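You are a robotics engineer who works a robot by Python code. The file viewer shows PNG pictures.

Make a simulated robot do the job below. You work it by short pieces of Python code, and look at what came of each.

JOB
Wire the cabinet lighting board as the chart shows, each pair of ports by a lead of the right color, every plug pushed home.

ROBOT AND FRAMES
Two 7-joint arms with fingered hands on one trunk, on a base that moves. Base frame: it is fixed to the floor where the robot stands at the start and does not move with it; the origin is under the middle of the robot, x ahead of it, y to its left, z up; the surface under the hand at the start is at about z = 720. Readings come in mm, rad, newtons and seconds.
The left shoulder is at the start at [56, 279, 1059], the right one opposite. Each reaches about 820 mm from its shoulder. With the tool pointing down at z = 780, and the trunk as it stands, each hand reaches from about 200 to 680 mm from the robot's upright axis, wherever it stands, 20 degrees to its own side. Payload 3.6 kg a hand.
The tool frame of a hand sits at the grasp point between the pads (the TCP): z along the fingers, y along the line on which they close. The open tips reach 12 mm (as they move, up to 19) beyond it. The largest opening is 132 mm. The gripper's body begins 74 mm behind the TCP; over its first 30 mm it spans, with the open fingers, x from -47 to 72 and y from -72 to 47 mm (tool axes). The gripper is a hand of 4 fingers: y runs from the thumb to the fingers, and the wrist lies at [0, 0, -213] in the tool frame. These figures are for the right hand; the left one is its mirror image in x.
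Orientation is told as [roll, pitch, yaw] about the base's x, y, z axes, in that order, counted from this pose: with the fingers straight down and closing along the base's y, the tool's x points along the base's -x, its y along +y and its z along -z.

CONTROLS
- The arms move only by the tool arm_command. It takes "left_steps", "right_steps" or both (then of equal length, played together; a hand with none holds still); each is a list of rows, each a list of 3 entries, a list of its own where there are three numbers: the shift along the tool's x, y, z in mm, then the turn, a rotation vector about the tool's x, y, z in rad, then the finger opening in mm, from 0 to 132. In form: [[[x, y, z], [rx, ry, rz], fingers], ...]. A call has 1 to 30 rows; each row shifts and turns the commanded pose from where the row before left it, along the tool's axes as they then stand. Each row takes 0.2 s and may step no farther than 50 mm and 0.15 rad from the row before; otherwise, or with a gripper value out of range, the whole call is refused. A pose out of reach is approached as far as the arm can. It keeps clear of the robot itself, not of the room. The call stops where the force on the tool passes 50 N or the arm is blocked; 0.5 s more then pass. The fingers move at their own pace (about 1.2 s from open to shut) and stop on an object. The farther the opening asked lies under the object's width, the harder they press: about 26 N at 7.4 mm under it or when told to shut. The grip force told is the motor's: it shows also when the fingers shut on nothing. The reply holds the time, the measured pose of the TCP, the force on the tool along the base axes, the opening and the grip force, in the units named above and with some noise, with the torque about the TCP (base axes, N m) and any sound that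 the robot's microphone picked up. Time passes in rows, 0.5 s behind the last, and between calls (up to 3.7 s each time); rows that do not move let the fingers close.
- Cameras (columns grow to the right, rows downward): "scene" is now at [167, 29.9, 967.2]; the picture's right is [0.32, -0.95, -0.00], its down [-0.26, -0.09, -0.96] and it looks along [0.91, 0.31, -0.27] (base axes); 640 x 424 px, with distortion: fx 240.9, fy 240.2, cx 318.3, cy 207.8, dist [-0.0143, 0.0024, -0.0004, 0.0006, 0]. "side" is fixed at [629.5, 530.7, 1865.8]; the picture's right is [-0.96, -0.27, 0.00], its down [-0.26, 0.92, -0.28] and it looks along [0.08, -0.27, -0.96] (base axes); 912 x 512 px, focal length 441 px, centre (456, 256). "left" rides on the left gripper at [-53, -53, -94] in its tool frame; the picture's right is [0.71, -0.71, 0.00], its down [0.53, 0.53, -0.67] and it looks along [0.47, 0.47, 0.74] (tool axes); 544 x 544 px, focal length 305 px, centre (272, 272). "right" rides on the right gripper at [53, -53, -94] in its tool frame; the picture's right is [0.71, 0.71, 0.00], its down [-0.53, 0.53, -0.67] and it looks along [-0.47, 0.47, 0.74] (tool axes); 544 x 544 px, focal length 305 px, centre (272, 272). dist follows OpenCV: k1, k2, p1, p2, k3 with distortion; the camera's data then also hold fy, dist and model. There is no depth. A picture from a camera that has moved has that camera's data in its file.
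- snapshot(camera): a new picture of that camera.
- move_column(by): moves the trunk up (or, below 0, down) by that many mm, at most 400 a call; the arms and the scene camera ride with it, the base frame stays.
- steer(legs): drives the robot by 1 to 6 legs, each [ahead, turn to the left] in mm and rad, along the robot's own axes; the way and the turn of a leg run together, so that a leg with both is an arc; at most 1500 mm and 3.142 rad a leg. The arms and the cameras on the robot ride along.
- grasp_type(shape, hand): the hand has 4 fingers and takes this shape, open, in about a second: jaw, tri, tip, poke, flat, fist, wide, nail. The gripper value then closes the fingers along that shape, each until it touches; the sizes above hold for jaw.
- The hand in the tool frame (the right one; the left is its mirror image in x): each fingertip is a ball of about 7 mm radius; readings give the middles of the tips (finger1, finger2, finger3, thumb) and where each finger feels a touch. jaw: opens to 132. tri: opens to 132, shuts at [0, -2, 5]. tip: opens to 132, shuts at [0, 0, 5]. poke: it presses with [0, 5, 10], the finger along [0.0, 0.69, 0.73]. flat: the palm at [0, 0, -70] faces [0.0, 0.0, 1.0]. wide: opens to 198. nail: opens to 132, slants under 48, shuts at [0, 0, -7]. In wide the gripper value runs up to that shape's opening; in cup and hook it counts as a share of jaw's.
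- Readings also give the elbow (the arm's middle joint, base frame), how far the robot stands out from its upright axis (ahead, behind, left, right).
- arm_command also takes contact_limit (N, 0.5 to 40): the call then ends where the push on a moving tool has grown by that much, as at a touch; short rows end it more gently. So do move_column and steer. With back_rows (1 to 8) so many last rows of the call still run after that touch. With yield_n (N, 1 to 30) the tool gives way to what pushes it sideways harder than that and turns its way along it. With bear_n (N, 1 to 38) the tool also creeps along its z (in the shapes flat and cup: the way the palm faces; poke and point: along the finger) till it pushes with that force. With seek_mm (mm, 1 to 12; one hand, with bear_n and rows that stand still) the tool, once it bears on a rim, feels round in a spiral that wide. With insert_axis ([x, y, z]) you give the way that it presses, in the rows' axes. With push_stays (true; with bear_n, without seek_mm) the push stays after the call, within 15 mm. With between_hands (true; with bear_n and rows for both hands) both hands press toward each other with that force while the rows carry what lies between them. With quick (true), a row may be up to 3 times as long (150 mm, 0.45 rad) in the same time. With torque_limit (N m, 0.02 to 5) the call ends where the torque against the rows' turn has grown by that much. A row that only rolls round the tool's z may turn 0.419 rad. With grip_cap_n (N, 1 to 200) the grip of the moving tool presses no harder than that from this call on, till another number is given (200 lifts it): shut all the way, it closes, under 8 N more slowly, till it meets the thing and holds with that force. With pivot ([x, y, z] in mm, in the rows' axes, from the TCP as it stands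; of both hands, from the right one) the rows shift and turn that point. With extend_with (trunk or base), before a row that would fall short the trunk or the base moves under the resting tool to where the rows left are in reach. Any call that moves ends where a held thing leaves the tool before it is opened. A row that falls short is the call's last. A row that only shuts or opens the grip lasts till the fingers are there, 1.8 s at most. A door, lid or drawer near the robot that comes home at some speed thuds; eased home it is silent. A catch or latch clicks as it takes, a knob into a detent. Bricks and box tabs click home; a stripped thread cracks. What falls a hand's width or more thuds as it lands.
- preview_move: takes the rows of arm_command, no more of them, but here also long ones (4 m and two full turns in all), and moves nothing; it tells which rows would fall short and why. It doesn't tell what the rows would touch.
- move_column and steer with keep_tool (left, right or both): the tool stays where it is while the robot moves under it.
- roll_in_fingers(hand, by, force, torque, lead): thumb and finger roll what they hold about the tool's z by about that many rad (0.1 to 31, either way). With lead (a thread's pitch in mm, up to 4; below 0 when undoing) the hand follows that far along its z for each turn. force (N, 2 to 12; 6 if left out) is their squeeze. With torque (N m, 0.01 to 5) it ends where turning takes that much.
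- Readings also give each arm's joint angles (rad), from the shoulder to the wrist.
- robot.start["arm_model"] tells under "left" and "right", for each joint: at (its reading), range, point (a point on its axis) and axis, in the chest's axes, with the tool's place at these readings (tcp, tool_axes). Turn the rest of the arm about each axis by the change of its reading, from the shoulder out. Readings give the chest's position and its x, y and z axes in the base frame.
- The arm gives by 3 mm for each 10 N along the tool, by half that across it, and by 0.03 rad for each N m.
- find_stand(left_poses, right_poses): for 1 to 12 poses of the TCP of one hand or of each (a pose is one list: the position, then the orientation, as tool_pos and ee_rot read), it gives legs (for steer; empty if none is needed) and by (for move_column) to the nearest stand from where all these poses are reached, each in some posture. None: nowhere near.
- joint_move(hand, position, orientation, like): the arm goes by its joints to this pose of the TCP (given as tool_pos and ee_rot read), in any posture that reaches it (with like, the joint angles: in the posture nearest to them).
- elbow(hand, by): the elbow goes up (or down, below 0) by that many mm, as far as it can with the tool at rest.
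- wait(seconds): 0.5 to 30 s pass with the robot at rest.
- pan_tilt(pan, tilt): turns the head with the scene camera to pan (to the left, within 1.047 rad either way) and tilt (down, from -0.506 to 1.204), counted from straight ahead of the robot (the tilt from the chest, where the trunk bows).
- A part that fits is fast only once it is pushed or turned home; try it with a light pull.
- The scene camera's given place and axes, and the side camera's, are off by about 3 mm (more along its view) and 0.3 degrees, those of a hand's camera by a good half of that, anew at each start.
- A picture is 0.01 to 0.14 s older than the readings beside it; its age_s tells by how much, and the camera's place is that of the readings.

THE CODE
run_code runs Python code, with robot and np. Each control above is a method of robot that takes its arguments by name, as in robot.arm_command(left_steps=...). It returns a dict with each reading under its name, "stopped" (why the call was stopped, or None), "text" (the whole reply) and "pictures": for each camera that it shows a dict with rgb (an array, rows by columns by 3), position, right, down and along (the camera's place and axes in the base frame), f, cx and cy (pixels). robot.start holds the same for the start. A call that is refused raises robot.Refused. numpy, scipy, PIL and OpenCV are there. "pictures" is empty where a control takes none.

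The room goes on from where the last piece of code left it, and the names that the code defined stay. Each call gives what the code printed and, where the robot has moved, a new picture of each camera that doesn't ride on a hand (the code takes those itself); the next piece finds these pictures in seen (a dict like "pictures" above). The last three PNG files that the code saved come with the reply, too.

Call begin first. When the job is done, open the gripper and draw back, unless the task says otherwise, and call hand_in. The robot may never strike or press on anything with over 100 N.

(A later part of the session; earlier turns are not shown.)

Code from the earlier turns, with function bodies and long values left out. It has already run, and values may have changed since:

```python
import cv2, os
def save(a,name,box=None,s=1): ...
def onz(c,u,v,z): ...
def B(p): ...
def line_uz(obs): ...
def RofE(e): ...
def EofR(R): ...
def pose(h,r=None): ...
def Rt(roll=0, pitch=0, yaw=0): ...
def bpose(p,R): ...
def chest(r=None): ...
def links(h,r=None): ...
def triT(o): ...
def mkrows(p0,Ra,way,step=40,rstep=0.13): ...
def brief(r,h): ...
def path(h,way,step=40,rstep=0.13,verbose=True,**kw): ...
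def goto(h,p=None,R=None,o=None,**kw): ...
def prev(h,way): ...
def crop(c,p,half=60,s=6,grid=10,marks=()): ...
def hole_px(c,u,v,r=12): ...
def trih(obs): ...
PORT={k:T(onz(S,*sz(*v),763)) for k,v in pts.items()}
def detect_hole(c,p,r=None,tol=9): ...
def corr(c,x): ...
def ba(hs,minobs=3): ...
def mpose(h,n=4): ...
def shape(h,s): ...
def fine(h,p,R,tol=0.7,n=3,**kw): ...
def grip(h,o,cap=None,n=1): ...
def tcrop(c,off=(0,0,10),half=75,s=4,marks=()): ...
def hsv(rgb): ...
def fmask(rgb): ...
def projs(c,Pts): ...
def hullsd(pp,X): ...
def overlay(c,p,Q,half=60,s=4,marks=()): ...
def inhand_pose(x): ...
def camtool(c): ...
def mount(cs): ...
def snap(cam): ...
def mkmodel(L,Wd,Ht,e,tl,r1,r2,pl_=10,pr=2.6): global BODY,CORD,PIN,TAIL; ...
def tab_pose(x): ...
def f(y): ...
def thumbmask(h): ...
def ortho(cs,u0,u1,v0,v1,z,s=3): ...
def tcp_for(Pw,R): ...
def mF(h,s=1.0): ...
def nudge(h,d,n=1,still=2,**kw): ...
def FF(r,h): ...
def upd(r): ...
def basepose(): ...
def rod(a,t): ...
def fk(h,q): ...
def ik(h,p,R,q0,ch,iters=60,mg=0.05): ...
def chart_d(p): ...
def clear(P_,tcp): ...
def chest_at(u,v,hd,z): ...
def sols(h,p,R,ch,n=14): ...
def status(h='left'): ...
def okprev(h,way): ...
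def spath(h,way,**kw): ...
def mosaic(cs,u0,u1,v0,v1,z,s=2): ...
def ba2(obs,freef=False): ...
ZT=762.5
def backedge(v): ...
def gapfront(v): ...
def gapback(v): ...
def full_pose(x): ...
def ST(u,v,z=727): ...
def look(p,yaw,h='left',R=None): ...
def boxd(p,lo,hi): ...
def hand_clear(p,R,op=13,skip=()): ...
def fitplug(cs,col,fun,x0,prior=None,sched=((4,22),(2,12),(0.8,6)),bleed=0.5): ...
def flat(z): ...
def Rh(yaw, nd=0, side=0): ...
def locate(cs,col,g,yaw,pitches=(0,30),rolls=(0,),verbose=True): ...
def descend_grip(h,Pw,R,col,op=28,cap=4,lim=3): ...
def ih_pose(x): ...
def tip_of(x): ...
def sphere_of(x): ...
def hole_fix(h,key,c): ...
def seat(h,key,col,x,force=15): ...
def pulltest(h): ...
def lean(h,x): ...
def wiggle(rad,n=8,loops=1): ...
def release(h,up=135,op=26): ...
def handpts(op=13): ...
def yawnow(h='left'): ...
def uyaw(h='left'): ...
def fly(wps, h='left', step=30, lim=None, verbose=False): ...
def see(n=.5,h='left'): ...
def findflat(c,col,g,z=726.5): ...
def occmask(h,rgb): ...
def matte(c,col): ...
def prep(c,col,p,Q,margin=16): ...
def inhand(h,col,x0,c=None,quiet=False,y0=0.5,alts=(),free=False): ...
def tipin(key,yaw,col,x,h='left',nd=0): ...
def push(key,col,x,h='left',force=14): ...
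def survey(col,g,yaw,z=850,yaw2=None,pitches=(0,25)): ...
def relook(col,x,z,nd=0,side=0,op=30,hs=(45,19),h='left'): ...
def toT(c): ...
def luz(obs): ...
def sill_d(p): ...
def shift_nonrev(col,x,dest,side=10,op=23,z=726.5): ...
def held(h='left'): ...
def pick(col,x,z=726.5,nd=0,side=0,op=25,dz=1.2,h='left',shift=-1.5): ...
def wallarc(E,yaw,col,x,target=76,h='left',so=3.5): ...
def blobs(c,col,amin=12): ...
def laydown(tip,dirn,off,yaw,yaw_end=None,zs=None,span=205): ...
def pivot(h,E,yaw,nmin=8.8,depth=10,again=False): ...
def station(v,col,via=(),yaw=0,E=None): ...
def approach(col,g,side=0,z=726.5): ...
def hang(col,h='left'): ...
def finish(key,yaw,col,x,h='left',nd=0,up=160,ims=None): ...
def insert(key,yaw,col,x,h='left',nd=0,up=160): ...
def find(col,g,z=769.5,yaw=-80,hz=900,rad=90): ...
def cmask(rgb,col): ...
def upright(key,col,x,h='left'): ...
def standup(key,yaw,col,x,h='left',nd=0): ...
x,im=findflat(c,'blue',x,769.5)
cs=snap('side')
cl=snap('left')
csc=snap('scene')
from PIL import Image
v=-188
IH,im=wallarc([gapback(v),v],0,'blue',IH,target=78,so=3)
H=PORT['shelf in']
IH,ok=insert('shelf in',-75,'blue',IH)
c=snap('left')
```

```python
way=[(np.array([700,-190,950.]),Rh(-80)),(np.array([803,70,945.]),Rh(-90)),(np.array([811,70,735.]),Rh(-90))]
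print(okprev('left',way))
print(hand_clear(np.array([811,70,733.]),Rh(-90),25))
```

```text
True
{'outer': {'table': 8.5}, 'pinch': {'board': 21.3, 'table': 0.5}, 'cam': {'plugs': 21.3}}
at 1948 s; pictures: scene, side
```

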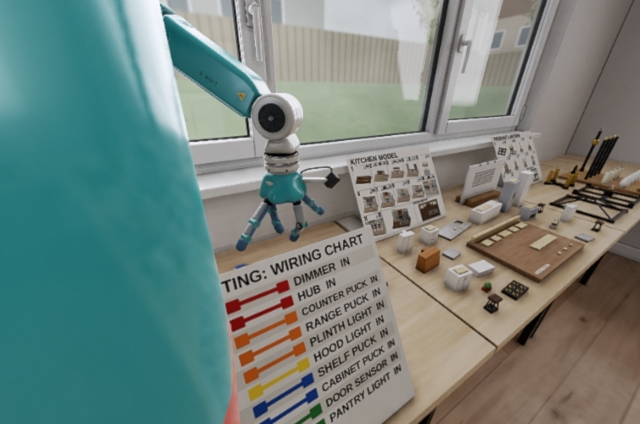

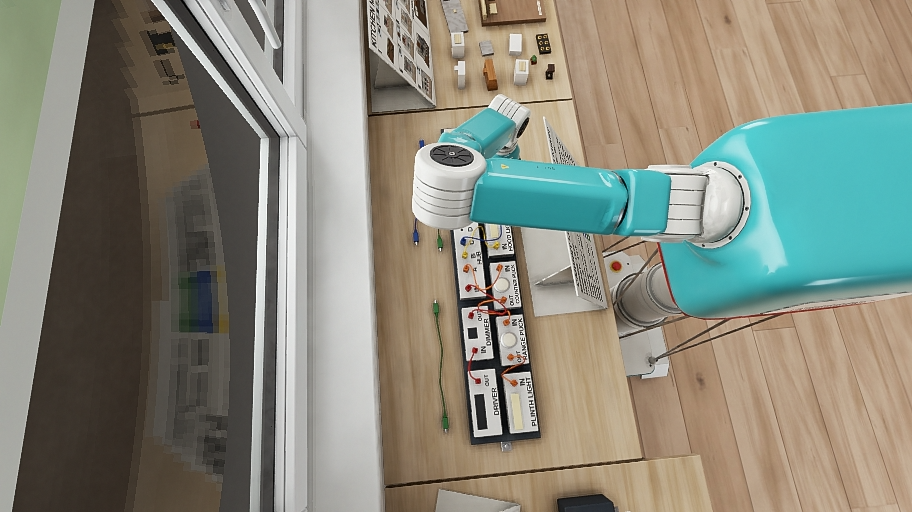

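```python
fly([([720,-190,950],-80),([803,-100,950],-90)],lim=4)
x,im=approach('green',[811,70,-90],side=-6)
c=snap('left');save(np.hstack([im,cv2.resize(c['rgb'],(440,440))]),'b.png',s=.8)
print(x)
```

```text
PREVIEW left hand would fall short: row 2 (row 2: joint 3, 7 at its end (1 is at the shoulder); short by 74.0 mm and 0.052 rad; another posture of the arm reaches the last pose; with extend_with the robot looks for a place from which the rows are in reach)
Traceback (most recent call last):
  File "code110", line 2, in <module>
    x,im=approach('green',[811,70,-90],side=-6)
         ~~~~~~~~^^^^^^^^^^^^^^^^^^^^^^^^^^^^^^
  File "code84", line 6, in approach
    fly([([g[0]-8,g[1],ZTR],yaw),([g[0],g[1],z+75],yaw,0,side)],lim=4);c=see()
    ~~~^^^^^^^^^^^^^^^^^^^^^^^^^^^^^^^^^^^^^^^^^^^^^^^^^^^^^^^^^^^^^^^
  File "code53", line 27, in fly
    if not okprev(h,way): raise RuntimeError('preview')
                          ^^^^^^^^^^^^^^^^^^^^^^^^^^^^^
RuntimeError: preview
at 1957 s; pictures: scene, side
```

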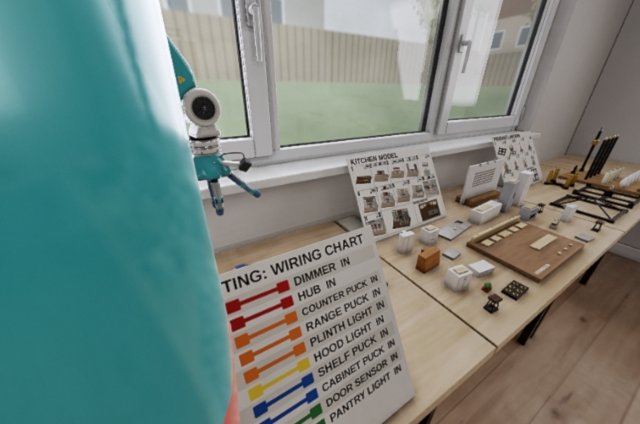

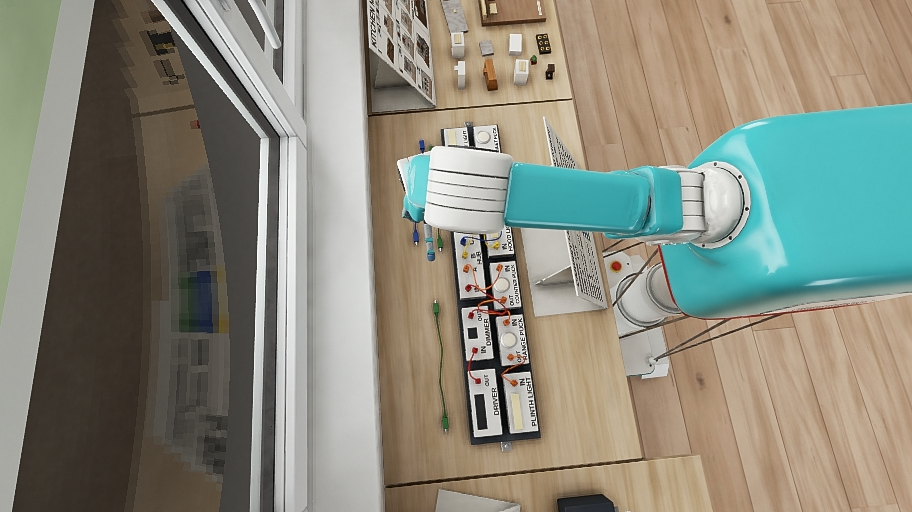

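```python
print(status())
fly([([795,-130,990],-90)],lim=4)
upd(robot.steer(legs=[[-95,0]]));print(basepose(),pose('left')[0],status())
x,im=approach('green',[811,70,-90],side=-6)
c=snap('left');save(np.hstack([im,cv2.resize(c['rgb'],(440,440))]),'b.png',s=.8)
print(x)
```

```text
q=[0.25, 2.06, -1.27, 1.9, -1.18, 0.53, -1.78] clear=[246.1 111.1]
[170.9 173.9 -90.4] [794.1 -37.9 990.3] q=[0.31, 2.1, -1.17, 1.92, -1.16, 0.69, -1.73] clear=[247.7 146.1]
flat [809.3  69.9 -90.4] 0.023
flat [809.8  71.1 -90.3] 0.028
q=[0.08, 1.54, -1.42, 1.4, -0.73, 0.33, -2.4] clear=[232.6  46.6]
[809.8  71.1 -90.3]
at 1975 s; pictures: scene, side, b.png
```

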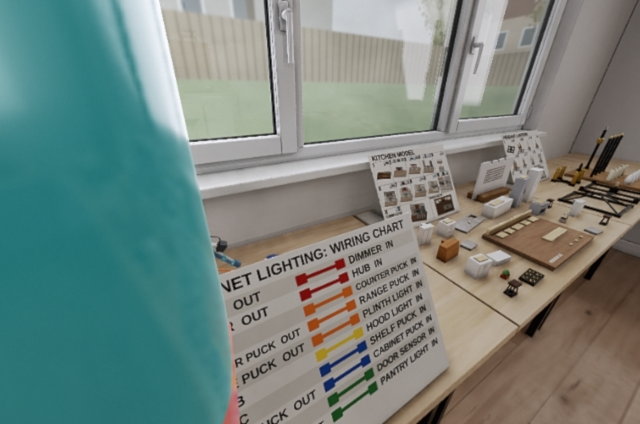

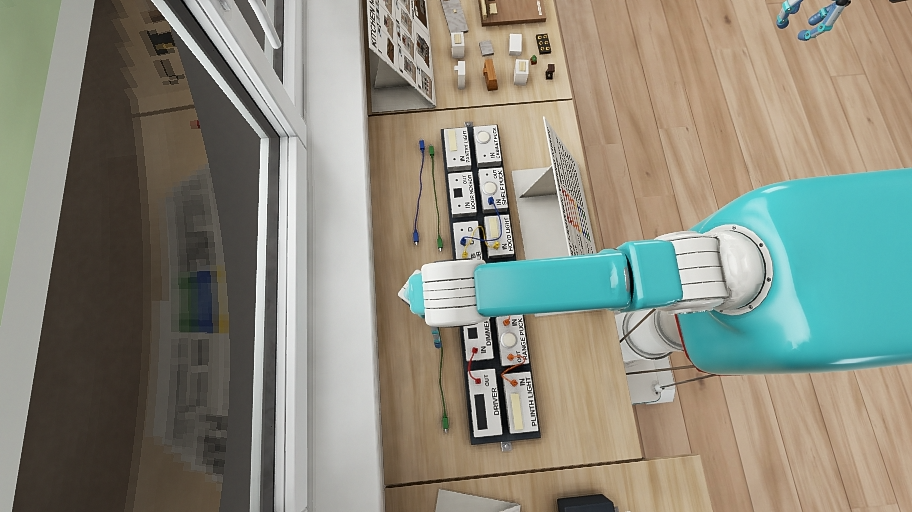

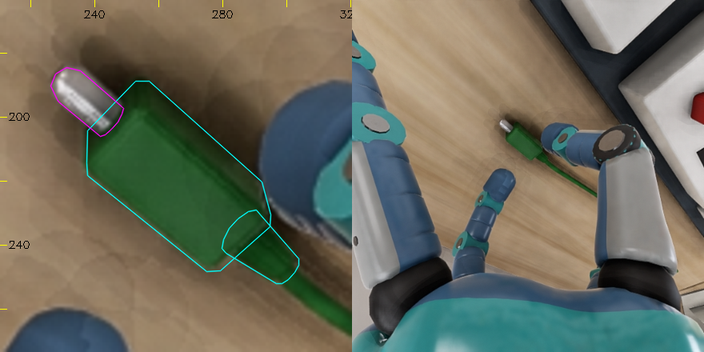

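```python
IH,im=pick('green',x,side=-6,op=23,dz=0.8,shift=0)
save(im,'a.png',s=.6)
print(status())
IH=station(-235,'green',via=[([812,20,790],-90),([812,-110,800],-70),([800,-225,805],-20)])
print(status())
```

```text
clear {'outer': {'table': 10.1}, 'pinch': {'board': 24.2, 'table': 0.3}}
at [ 0.6  1.1 -0.1] [-0.1  0.1  0.6] [None, [-1.6, 16.6, 12.7], None, None]
op 9.4 [None, [-0.2, 6.0, 6.4], None, [1.2, -7.2, 5.2]]
ih [0.0, 0.7, 8.1, 0.9, -1.4, 0.6] c0.040 pinch [-0.  -3.1] tip [-23.    1.3   8.5]
q=[0.12, 1.54, -1.48, 1.4, -0.67, 0.31, -2.44] clear=[233.7  47.2]
pivot end [ 0.1 -0.4 -2.6] [ 1.1 -0.4 -0.5]
ih [0.6, 0.4, 8.5, 67.4, 3.8, -0.2] c0.030 pinch [-3.  -1.9] tip [-8.2 -1.1 29.7]
q=[1.05, 1.15, -2.04, 1.03, -0.94, 0.65, -0.18] clear=[190.1 128. ]
at 2020 s; pictures: scene, side, a.png, b.png
```

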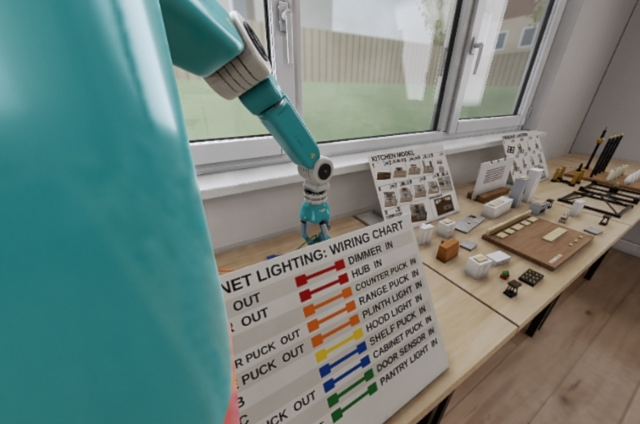

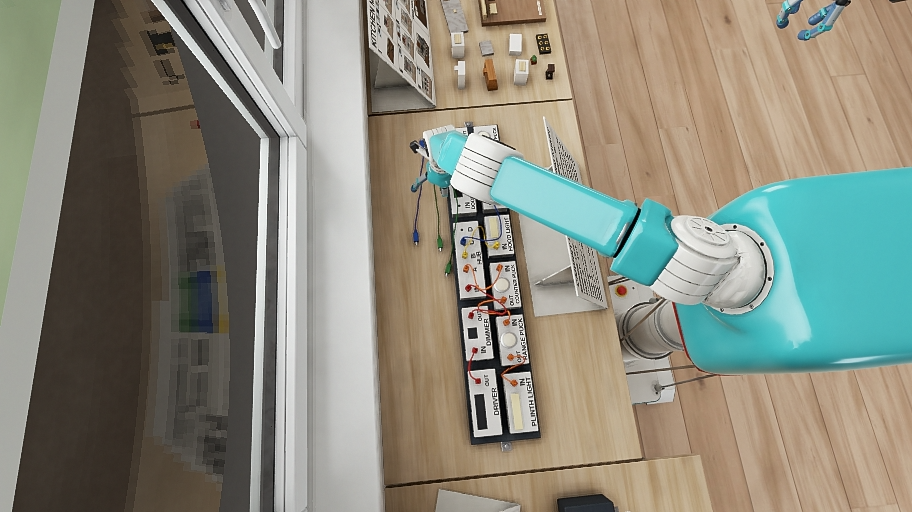

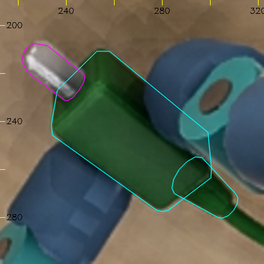

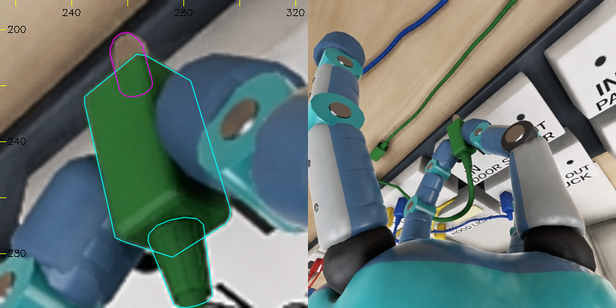

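```python
import linecache
fly([([785,-180,900],10),([800,-70,1040],30),([722,-250,1050],55)],lim=4,step=20);print(status())
off,c,best=hang('green');IH,im=inhand('left','green',IH,c)
```

```text
q=[1.55, 1.59, -1.92, 1.56, -1.25, 1.14, 1.1] clear=[211.5 206.4]
fit off [ -47.2   -8.3 -224.2] [ 1.4 87.6 -9.5] 0.020
ih [0.7, 0.3, 8.9, 63.9, 4.3, -0.1] c0.018 pinch [-3.2 -2.3] tip [-9.4 -1.4 29.5]
at 2043 s; pictures: scene, side, a.png
```

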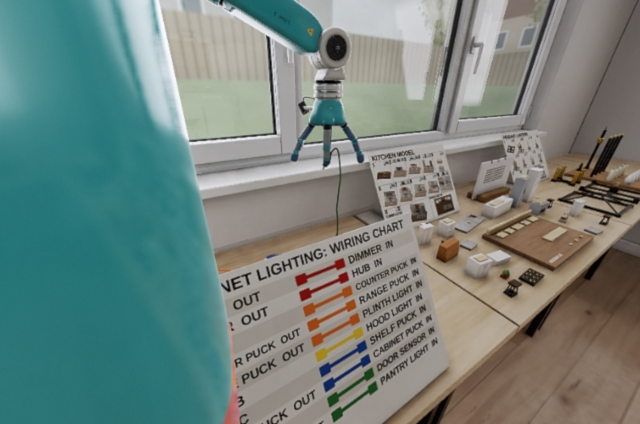

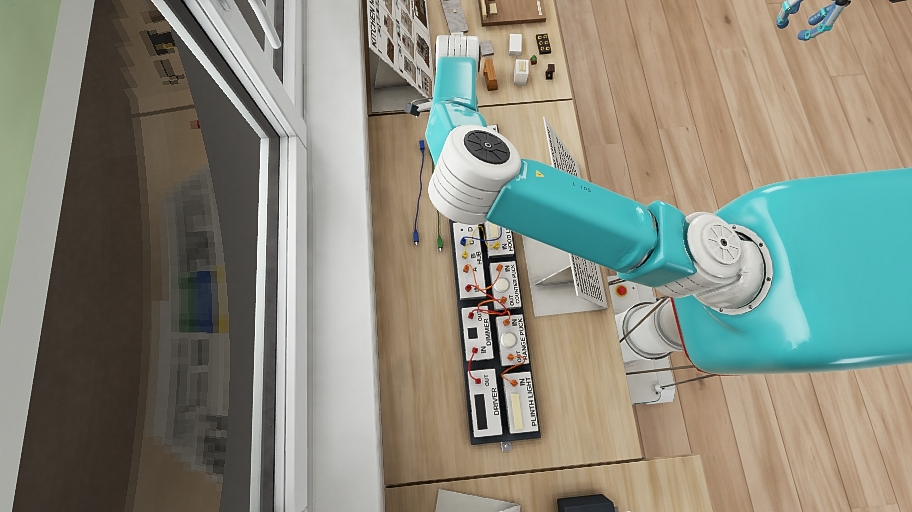

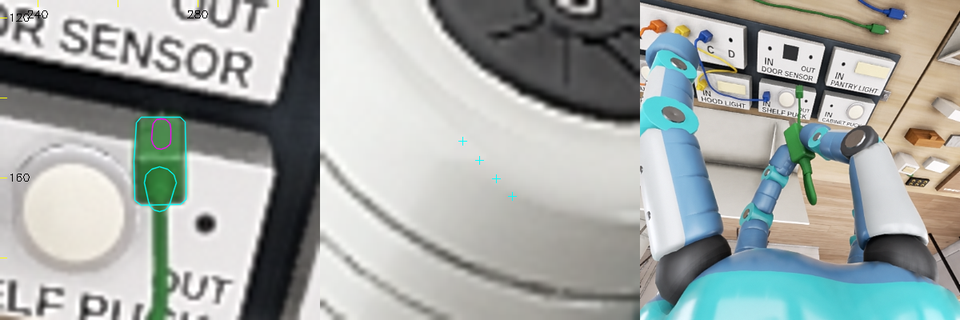

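```python
q=pose('left')[0];off=onz(c,best[1],best[2],q[2]-209)-q;print(off)
laydown([710,-283],[0,1],off,55,58,span=175)
fly([([752,-132,830],58),([745,-132,812],58),([720,-131,808],58)],lim=3,step=8)
c=see();save(c['rgb'],'b.png');print(status())
IH,im=inhand('left','green',IH,c)
print(hand_clear(PORT['D']+[0,0,14],Rh(58),13))
```

```text
[ -41.4   -7.3 -209. ]
laid; hand at [ 749.6 -101.3  907.5]
q=[1.08, 1.4, -2.13, 1.58, -1.45, 0.44, 1.32] clear=[157.4 162.5]
ih [0.8, 0.3, 7.9, 64.2, 3.7, 1.1] c0.028 pinch [-2.2 -1.9] tip [-9.2 -1.2 28.5]
{'outer': {'board': 3.5, 'plugs': 18.1}, 'pinch': {'board': 1.5, 'plugs': 15.3}}
at 2064 s; pictures: scene, side, b.png
```

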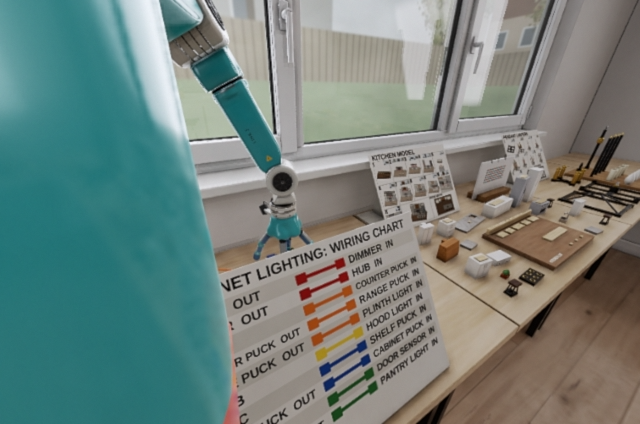

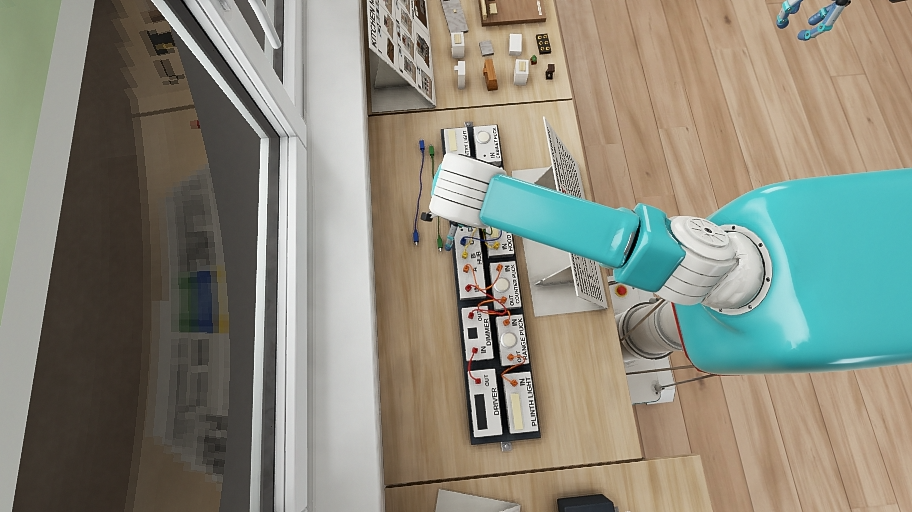

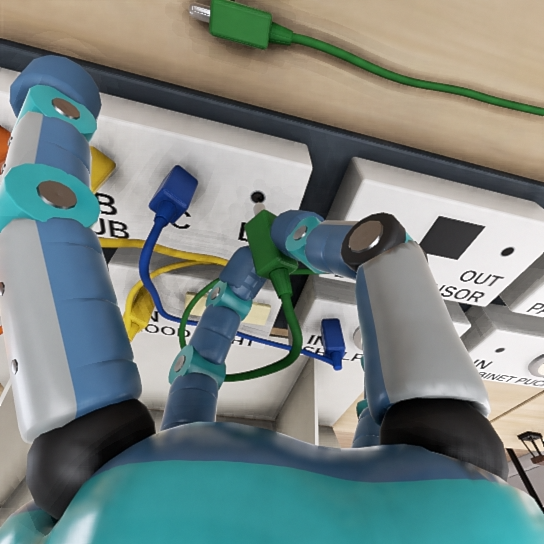

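```python
print(onz(c,305,272,769),onz(c,330,268,769))
fly([([724,-135,812],85)],lim=3,step=8)
c2=see();print(status())
fly([([724,-135,812],25)],lim=3,step=8)
c3=see()
save(np.hstack([c2['rgb'],c3['rgb']]),'b.png',s=1.2)
```

```text
[ 683.2 -160.9  769. ] [ 689.3 -174.   769. ]
q=[1.08, 1.36, -2.14, 1.55, -1.44, 0.43, 1.8] clear=[155.6 163.6]
at 2068 s; pictures: scene, side, b.png
```

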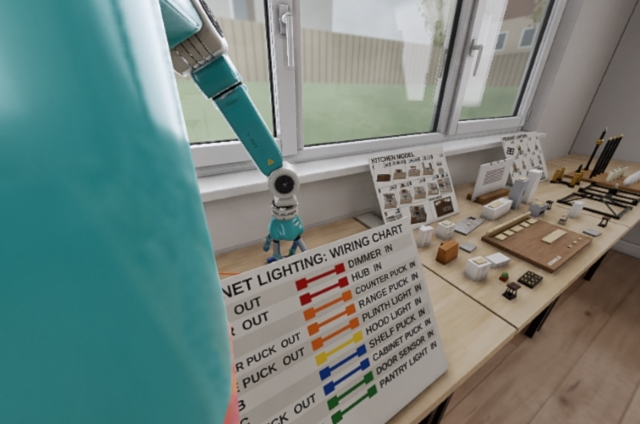

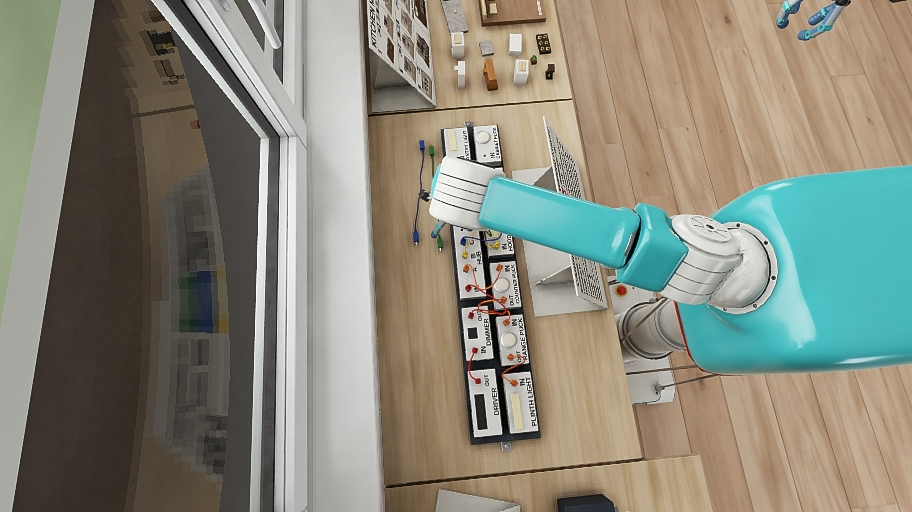

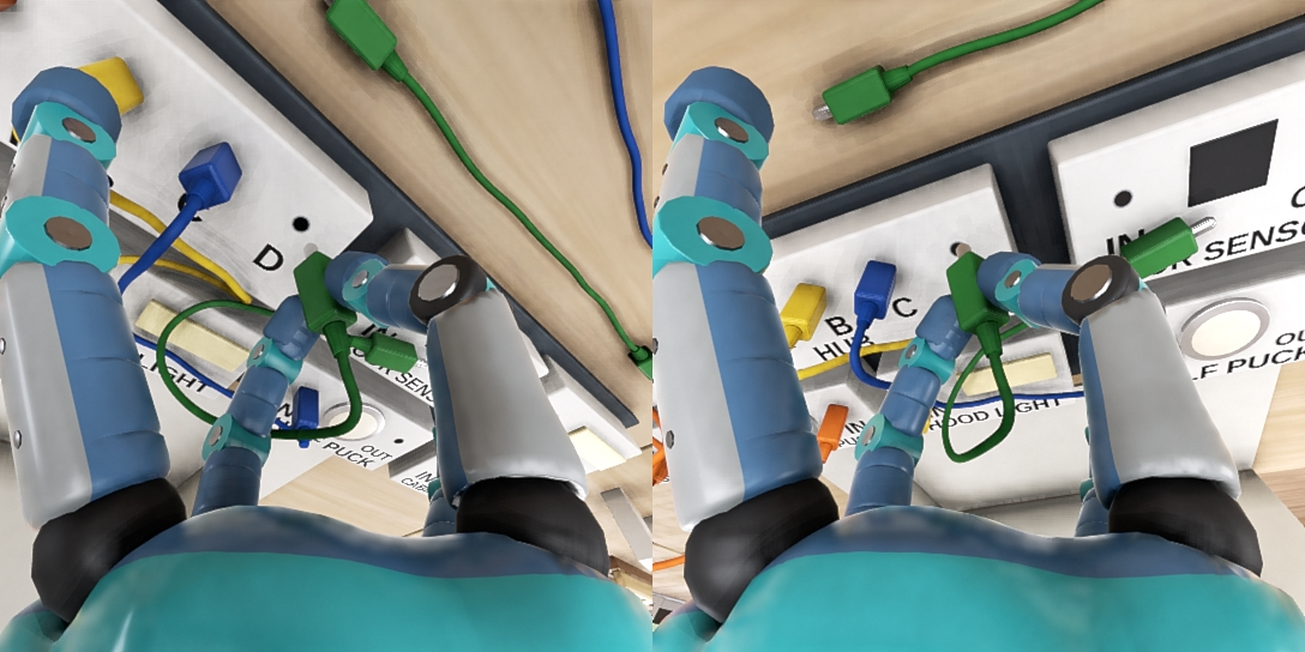

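```python
x2,im=findflat(c3,'green',[697,-205,-80],769.5)
print(hand_clear(PORT['D']+[0,0,14],Rh(53),13))
fly([([720,-131,808],53)],lim=3,step=8)
IH,ok=insert('D',53,'green',IH);print(ok,status())
c=snap('left');save(c['rgb'],'b.png')
```

```text
flat [ 695.9 -204.8  -73.6] 0.175
{'outer': {'board': 3.5, 'plugs': 14.9}, 'pinch': {'board': 1.5, 'plugs': 13.5}}
clear {'outer': {'board': 6.5, 'plugs': 14.9}, 'pinch': {'board': 4.5, 'plugs': 13.5}}
ih [0.7, 0.4, 8.4, 66.4, 2.5, -0.2] c0.015 pinch [-2.8 -2. ] tip [-8.5 -0.6 29.5]
hole seen off [-0.7  0.4]
left p=[ 715.6 -130.   787.8] rpy=[ 0.  -0.2 53. ] F=[-0.7  0.5  1. ] op=9.4 gf=7.0 elb=[ 724.9  -12.3 1265. ] stop=stopped in row 9 (left hand): the force on the tool changed by as much as was asked; the commanded pose now lies on the row's line, as far along as the tool got
ih [0.8, 0.5, 7.4, 70.3, -0.1, -0.2] c0.022 pinch [-2.  -1.6] tip [-7.   0.6 29.1]
sphere [-1.9  0.2 -1.4] [-0.7  0.   1.8]
 lean [-4.4  1.4] sphere [-1.1 -0.1 -2.1] F [-1.1 -0.1  2. ] c0.011 [ 2.3  0.8  7.5 91.8]
 lean [-0.2  0.8] sphere [-0.8 -1.4 -1.8] F [-0.6 -1.   2.4] c0.009 [ 2.3  0.7  7.7 89.7]
  HEARD snap
 push: tip [ -2.1  -0.3 -10.8] lean [-0.2  0.2] F [-1.6  1.3 14.4] None snap True [ 1.8  1.1  4.5 90.3]
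pull [-1.9 -0.9 -1.8] rose 2.1
left p=[ 720.3 -123.6  943.5] rpy=[ 0.1 -0.2 53.1] F=[-0.1  0.1  1. ] op=25.4 gf=0.1 elb=[ 752.4   73.2 1366.3] stop=None
SEATED D 15
True q=[1.24, 1.74, -1.99, 1.88, -1.53, 0.75, 1.24] clear=[163.9 180.6]
at 2105 s; pictures: scene, side, a.png, b.png
```

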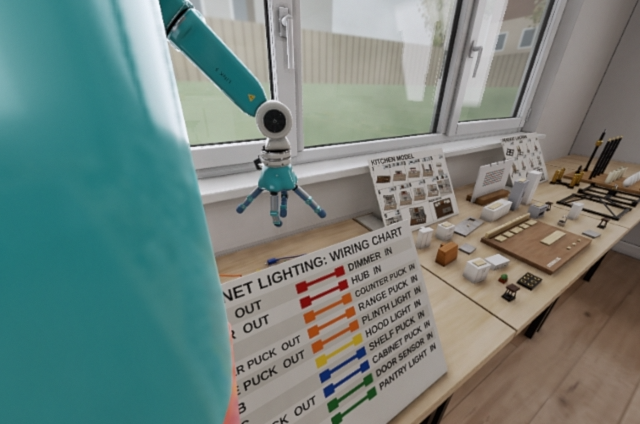

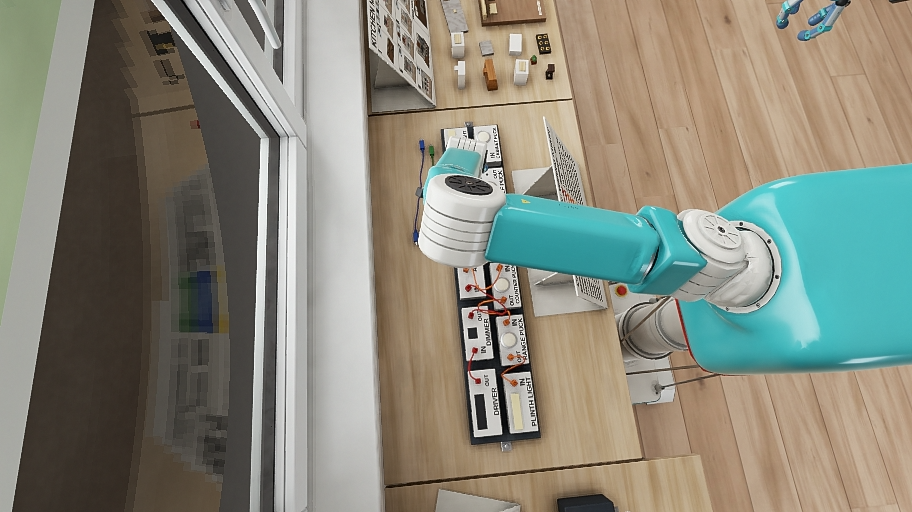

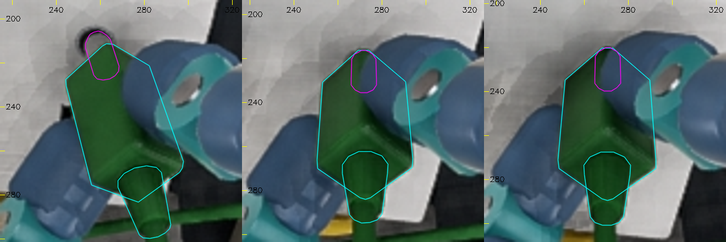

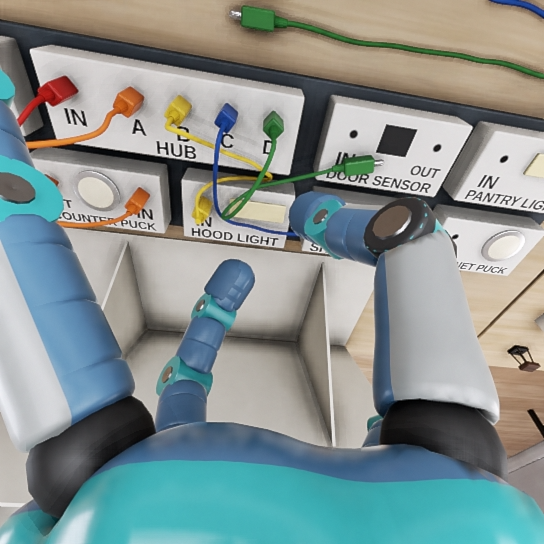

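```python
x,im0=findflat(c,'green',[696,-205,-74],769.5)
grip('left',30)
fly([([700,-205,945],-74),([x[0],x[1],830],-74)],lim=4,step=20);c=see();x,im0=findflat(c,'green',x,769.5)
x,ims=relook('green',x,769.5,hs=(24,))
c=snap('left');save(np.hstack([ims[0],cv2.resize(c['rgb'],(440,440))]),'a.png',s=.9)
R=Rh(x[2]);print(hand_clear(tcp_for([x[0],x[1],770],R),R,25),status())
```

```text
flat [ 696.5 -203.6  -74.3] 0.024
flat [ 696.2 -204.6  -73.9] 0.038
flat [ 695.5 -202.1  -73.9] 0.035
{'outer': {'board': 8.5}, 'pinch': {'board': 0.5, 'plugs': 14.9}} q=[0.95, 1.19, -1.87, 1.3, -1.39, 0.6, -1.05] clear=[128.5 189.9]
at 2118 s; pictures: scene, side, a.png
```

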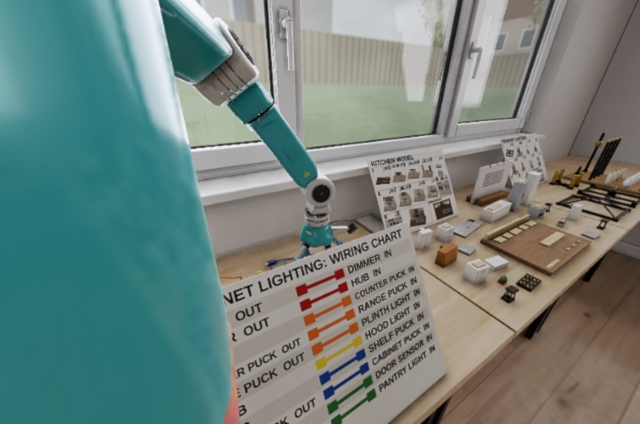

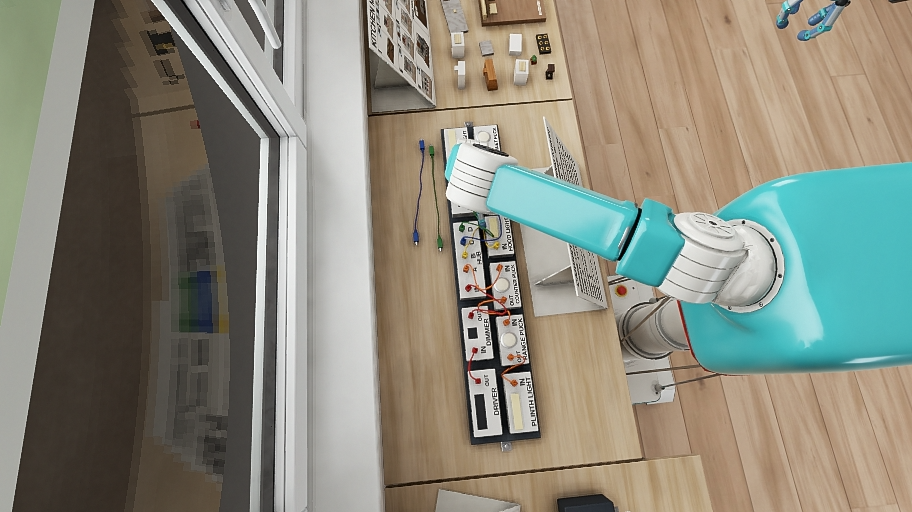

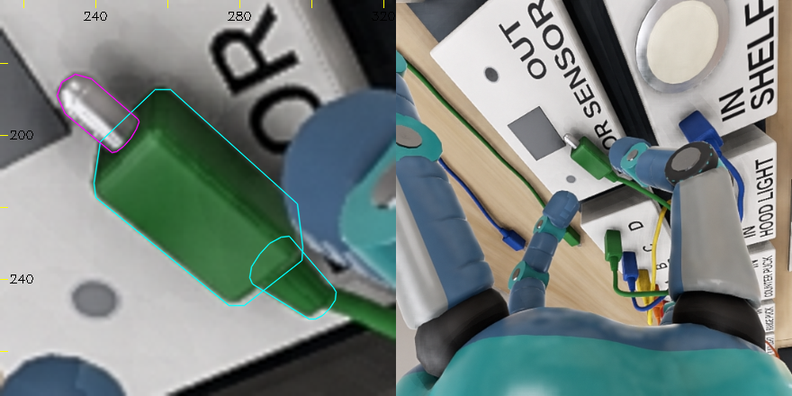

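```python
IH,im=pick('green',x,z=769.3,dz=0.8,shift=0)
save(im,'a.png',s=.6)
IH=station(-228,'green',via=[([708,-215,845],-70),([745,-228,860],-30),([760,-228,835],0)]);print(status())
```

```text
clear {'outer': {'board': 8.6}, 'pinch': {'board': 0.6, 'plugs': 14.9}}
at [-0.2  0.2 -0.1] [0.  0.1 0.1] None
op 4.9 [None, [0.3, 7.2, 5.5], None, [0.2, -5.4, 6.5]]
ih [-2.0, 0.7, 7.2, -1.7, 0.8, -0.4] c0.039 pinch [-1.9 -2.3] tip [-25.    0.4   6.5]
pivot end [-0.2 -0.7  0.1] [ 1.7  0.1 -0.1]
ih [-1.6, 0.5, 8.1, 60.9, 1.1, -0.1] c0.010 pinch [-3.5 -0.1] tip [-12.8   0.1  28.2]
q=[0.9, 1.13, -1.82, 0.98, -1.08, 0.7, -0.17] clear=[190.4 128.7]
at 2152 s; pictures: scene, side, a.png, b.png
```

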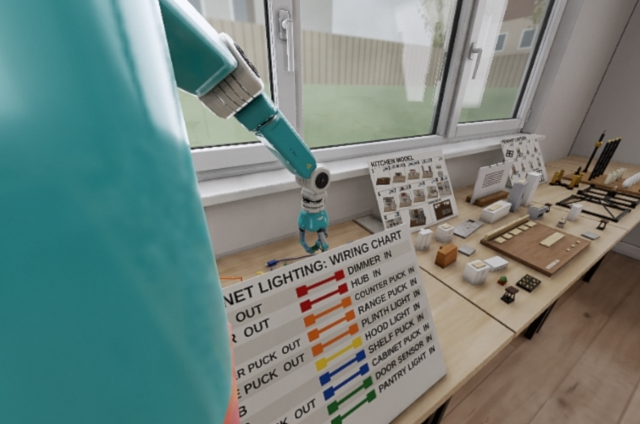

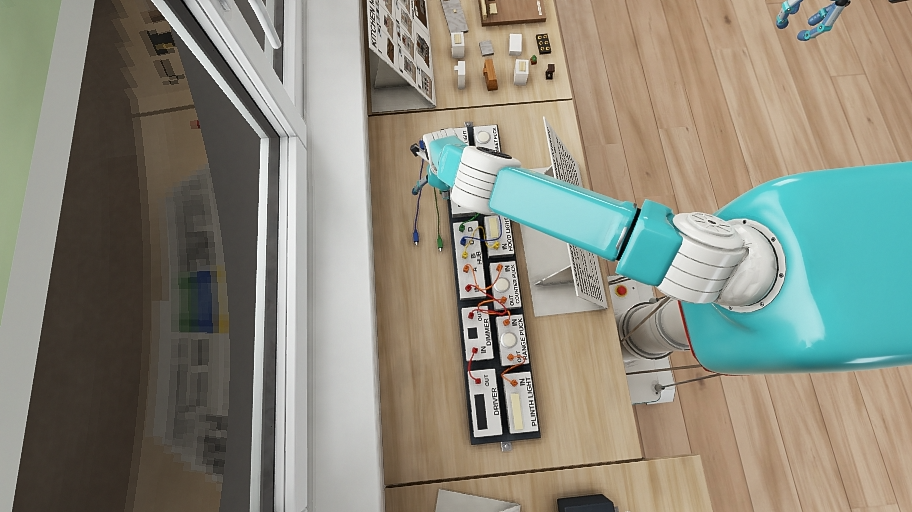

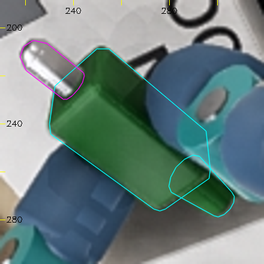

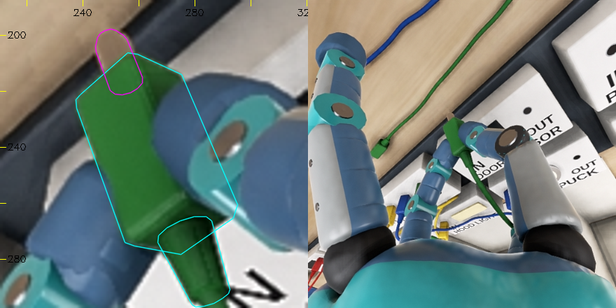

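```python
c=see();sc=snap('scene');sd_=snap('side')
q=pose('left')[0]
save(c['rgb'][230:500,130:450],'a.png',s=2.5)
save(np.hstack([crop(sc,q,40,6,0),crop(sd_,q,40,6,0)]),'b.png')
```

```text
at 2153 s; pictures: scene, side, a.png, b.png
```

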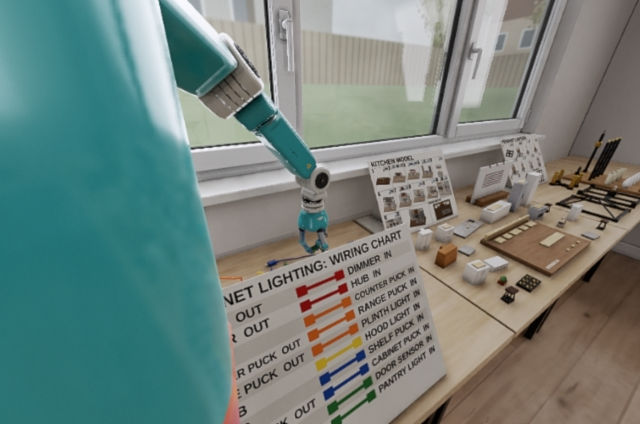

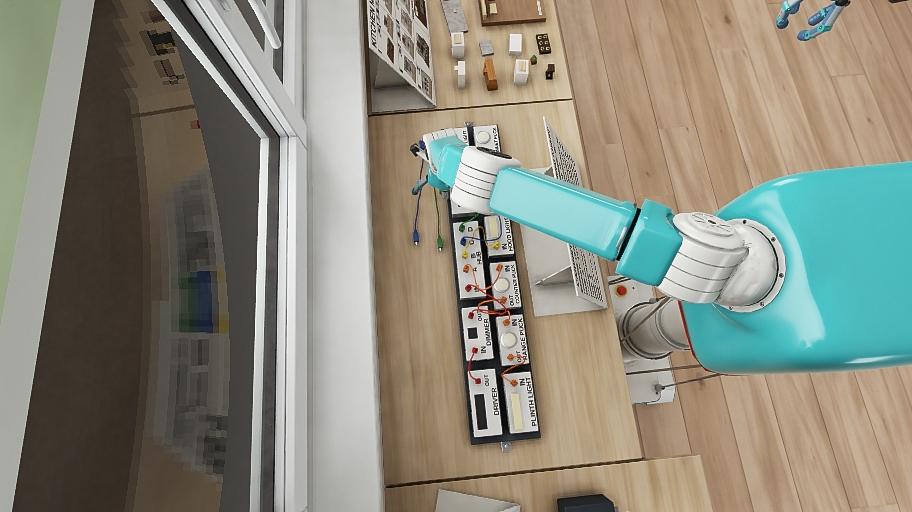

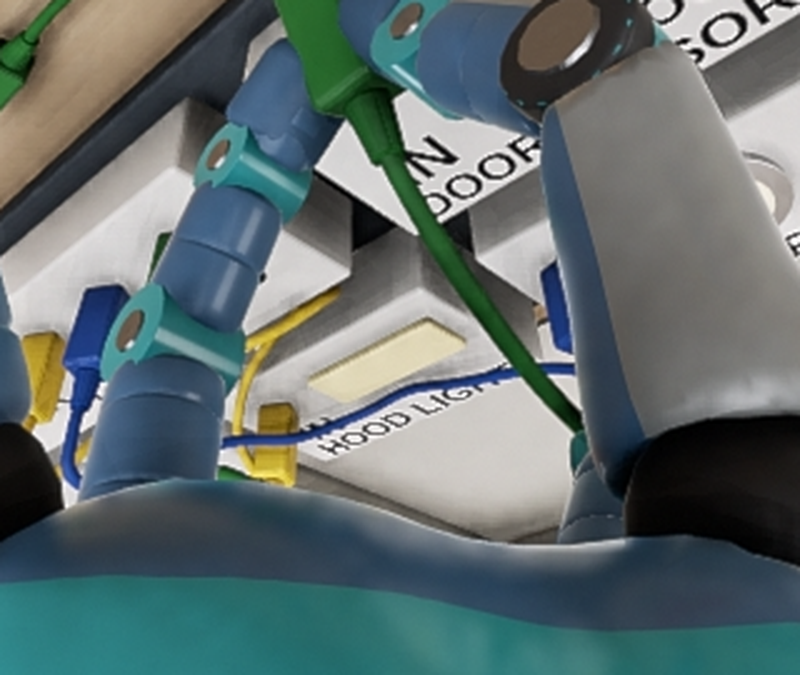

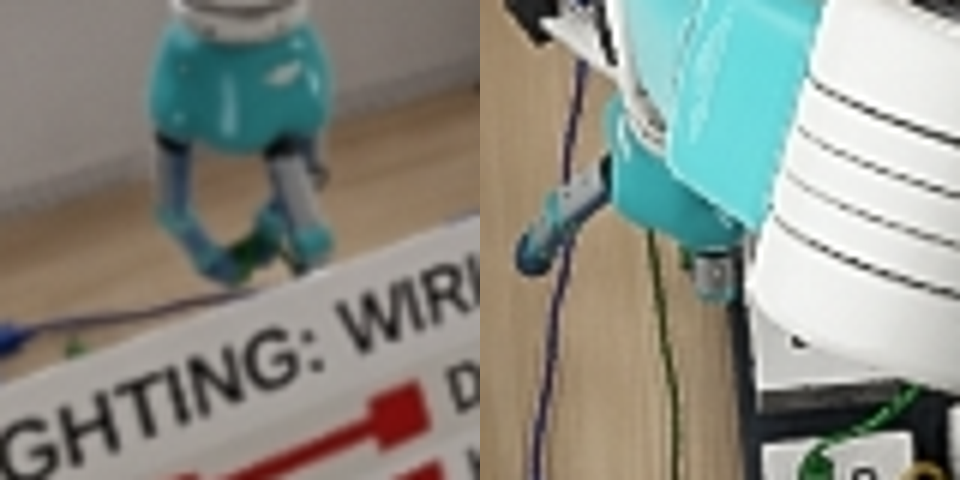

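```python
H=PORT['door in']
for y in (-110,-120,-135): print(y,hand_clear(H+[0,0,14],Rh(y),13))
fly([([755,-222,830],-10),([745,-215,845],-60),([735,-203,845],-120),([728,-190,822],-120)],lim=3,step=15)
c=see();IH,im=inhand('left','green',IH,c);print(status())
save(np.hstack([im,cv2.resize(c['rgb'],(440,440))]),'a.png',s=1.1)
```

```text
-110 {'outer': {'board': 3.5, 'plugs': 5.7}, 'pinch': {'board': 1.5}}
-120 {'outer': {'board': 3.5, 'plugs': 17.0}, 'pinch': {'board': 1.5}}
-135 {'outer': {'board': 7.0}, 'pinch': {'board': 1.5}}
ih [-1.6, 0.6, 8.1, 60.2, 1.7, 0.1] c0.032 pinch [-3.5 -0.1] tip [-13.1  -0.1  28.1]
q=[0.86, 1.3, -1.74, 1.34, -1.41, 0.66, -1.93] clear=[164.5 157.6]
at 2159 s; pictures: scene, side, a.png
```

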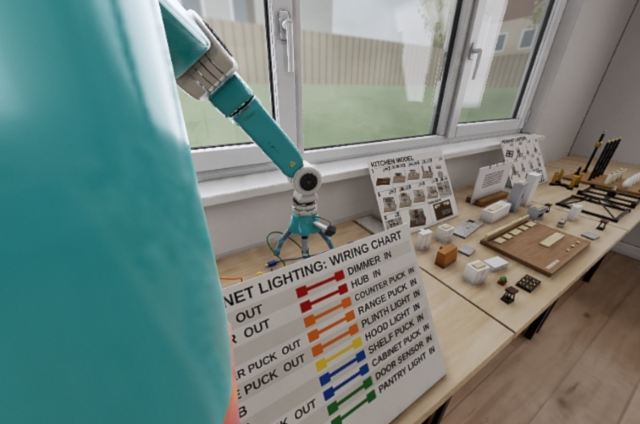

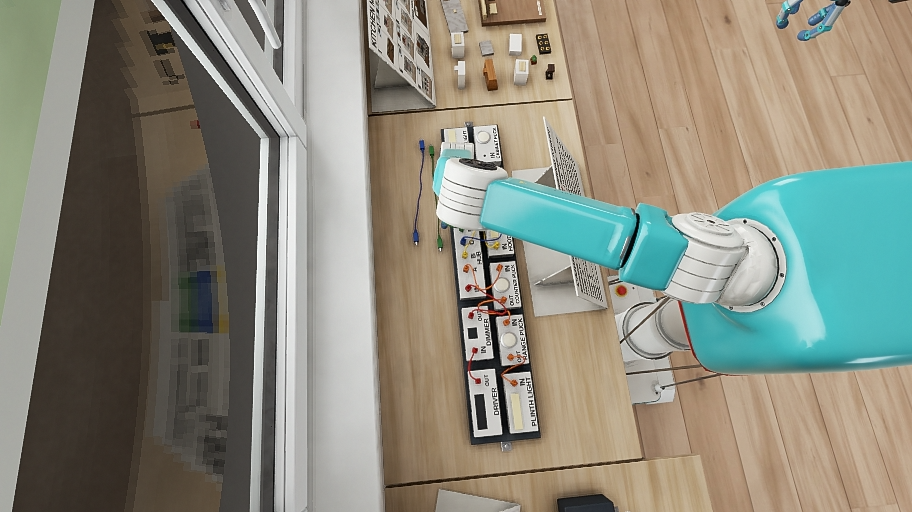

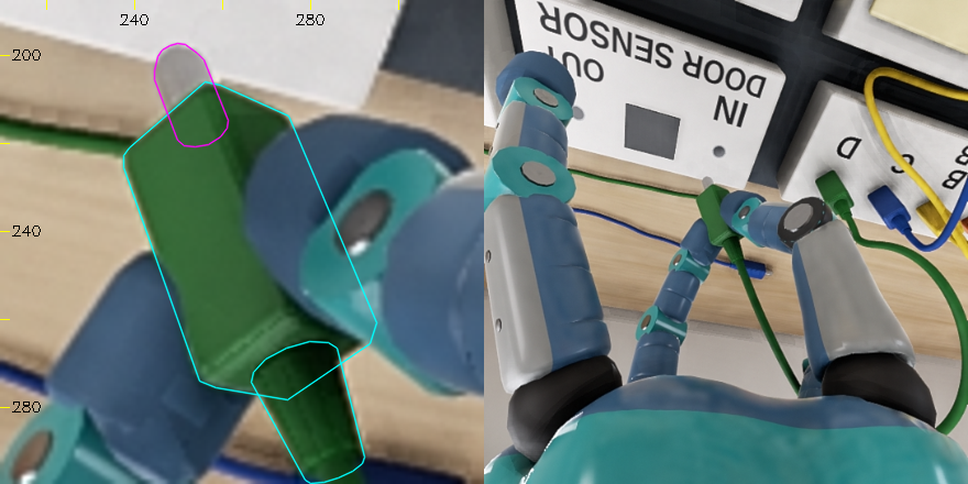

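```python
IH,ok=insert('door in',-128,'green',IH,up=165);print(ok,status())
c=snap('left');save(c['rgb'],'b.png')
```

```text
clear {'outer': {'board': 6.7}, 'pinch': {'board': 4.5}}
ih [-1.7, 0.6, 8.0, 61.2, 0.8, -0.6] c0.034 pinch [-3.5  0.1] tip [-12.8   0.2  28.1]
hole seen off [1.2 0.2]
left p=[ 726.1 -184.   789.1] rpy=[   0.5    0.  -127.9] F=[0.5 0.8 2.8] op=3.0 gf=7.0 elb=[ 719.4  -13.4 1237.8] stop=stopped in row 8 (left hand): the force on the tool changed by as much as was asked; the commanded pose now lies on the row's line, as far along as the tool got
ih [-1.2, 0.6, 7.6, 64.1, 1.5, -0.8] c0.010 pinch [-2.9 -0. ] tip [-11.3  -0.   28.3]
sphere [0.3 1.2 0.5] [0.7 1.  2.5]
 lean [-4.5 -0.6] sphere [ 1.6 -0.  -1.5] F [1.  1.9 4.6] c0.072 [ 0.3  0.8  7.3 86.2]
 lean [-1.9  1. ] sphere [ 0.1  1.1 -2.2] F [1.6 0.7 3.1] c0.065 [ 0.5  0.8  7.4 89. ]
  HEARD snap
 push: tip [  0.8  -0.5 -10.2] lean [-0.7  2.9] F [ 1.3  3.3 13.7] None snap True [ 0.8  0.9  5.5 91.4]
pull [ 1.4  0.6 -3.6] rose 1.0
left p=[ 718.9 -193.6  827.2] rpy=[   0.3    0.4 -127.9] F=[-0.2  0.2 -2.3] op=27.4 gf=0.0 elb=[ 724.7   -8.2 1268.1] stop=stopped in row 2 (left hand): the force on the tool changed by as much as was asked; the commanded pose now lies on the row's line, as far along as the tool got
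SEATED door in 16
True q=[0.91, 1.3, -1.76, 1.38, -1.44, 0.67, -2.01] clear=[154.5 168. ]
at 2190 s; pictures: scene, side, a.png, b.png
```

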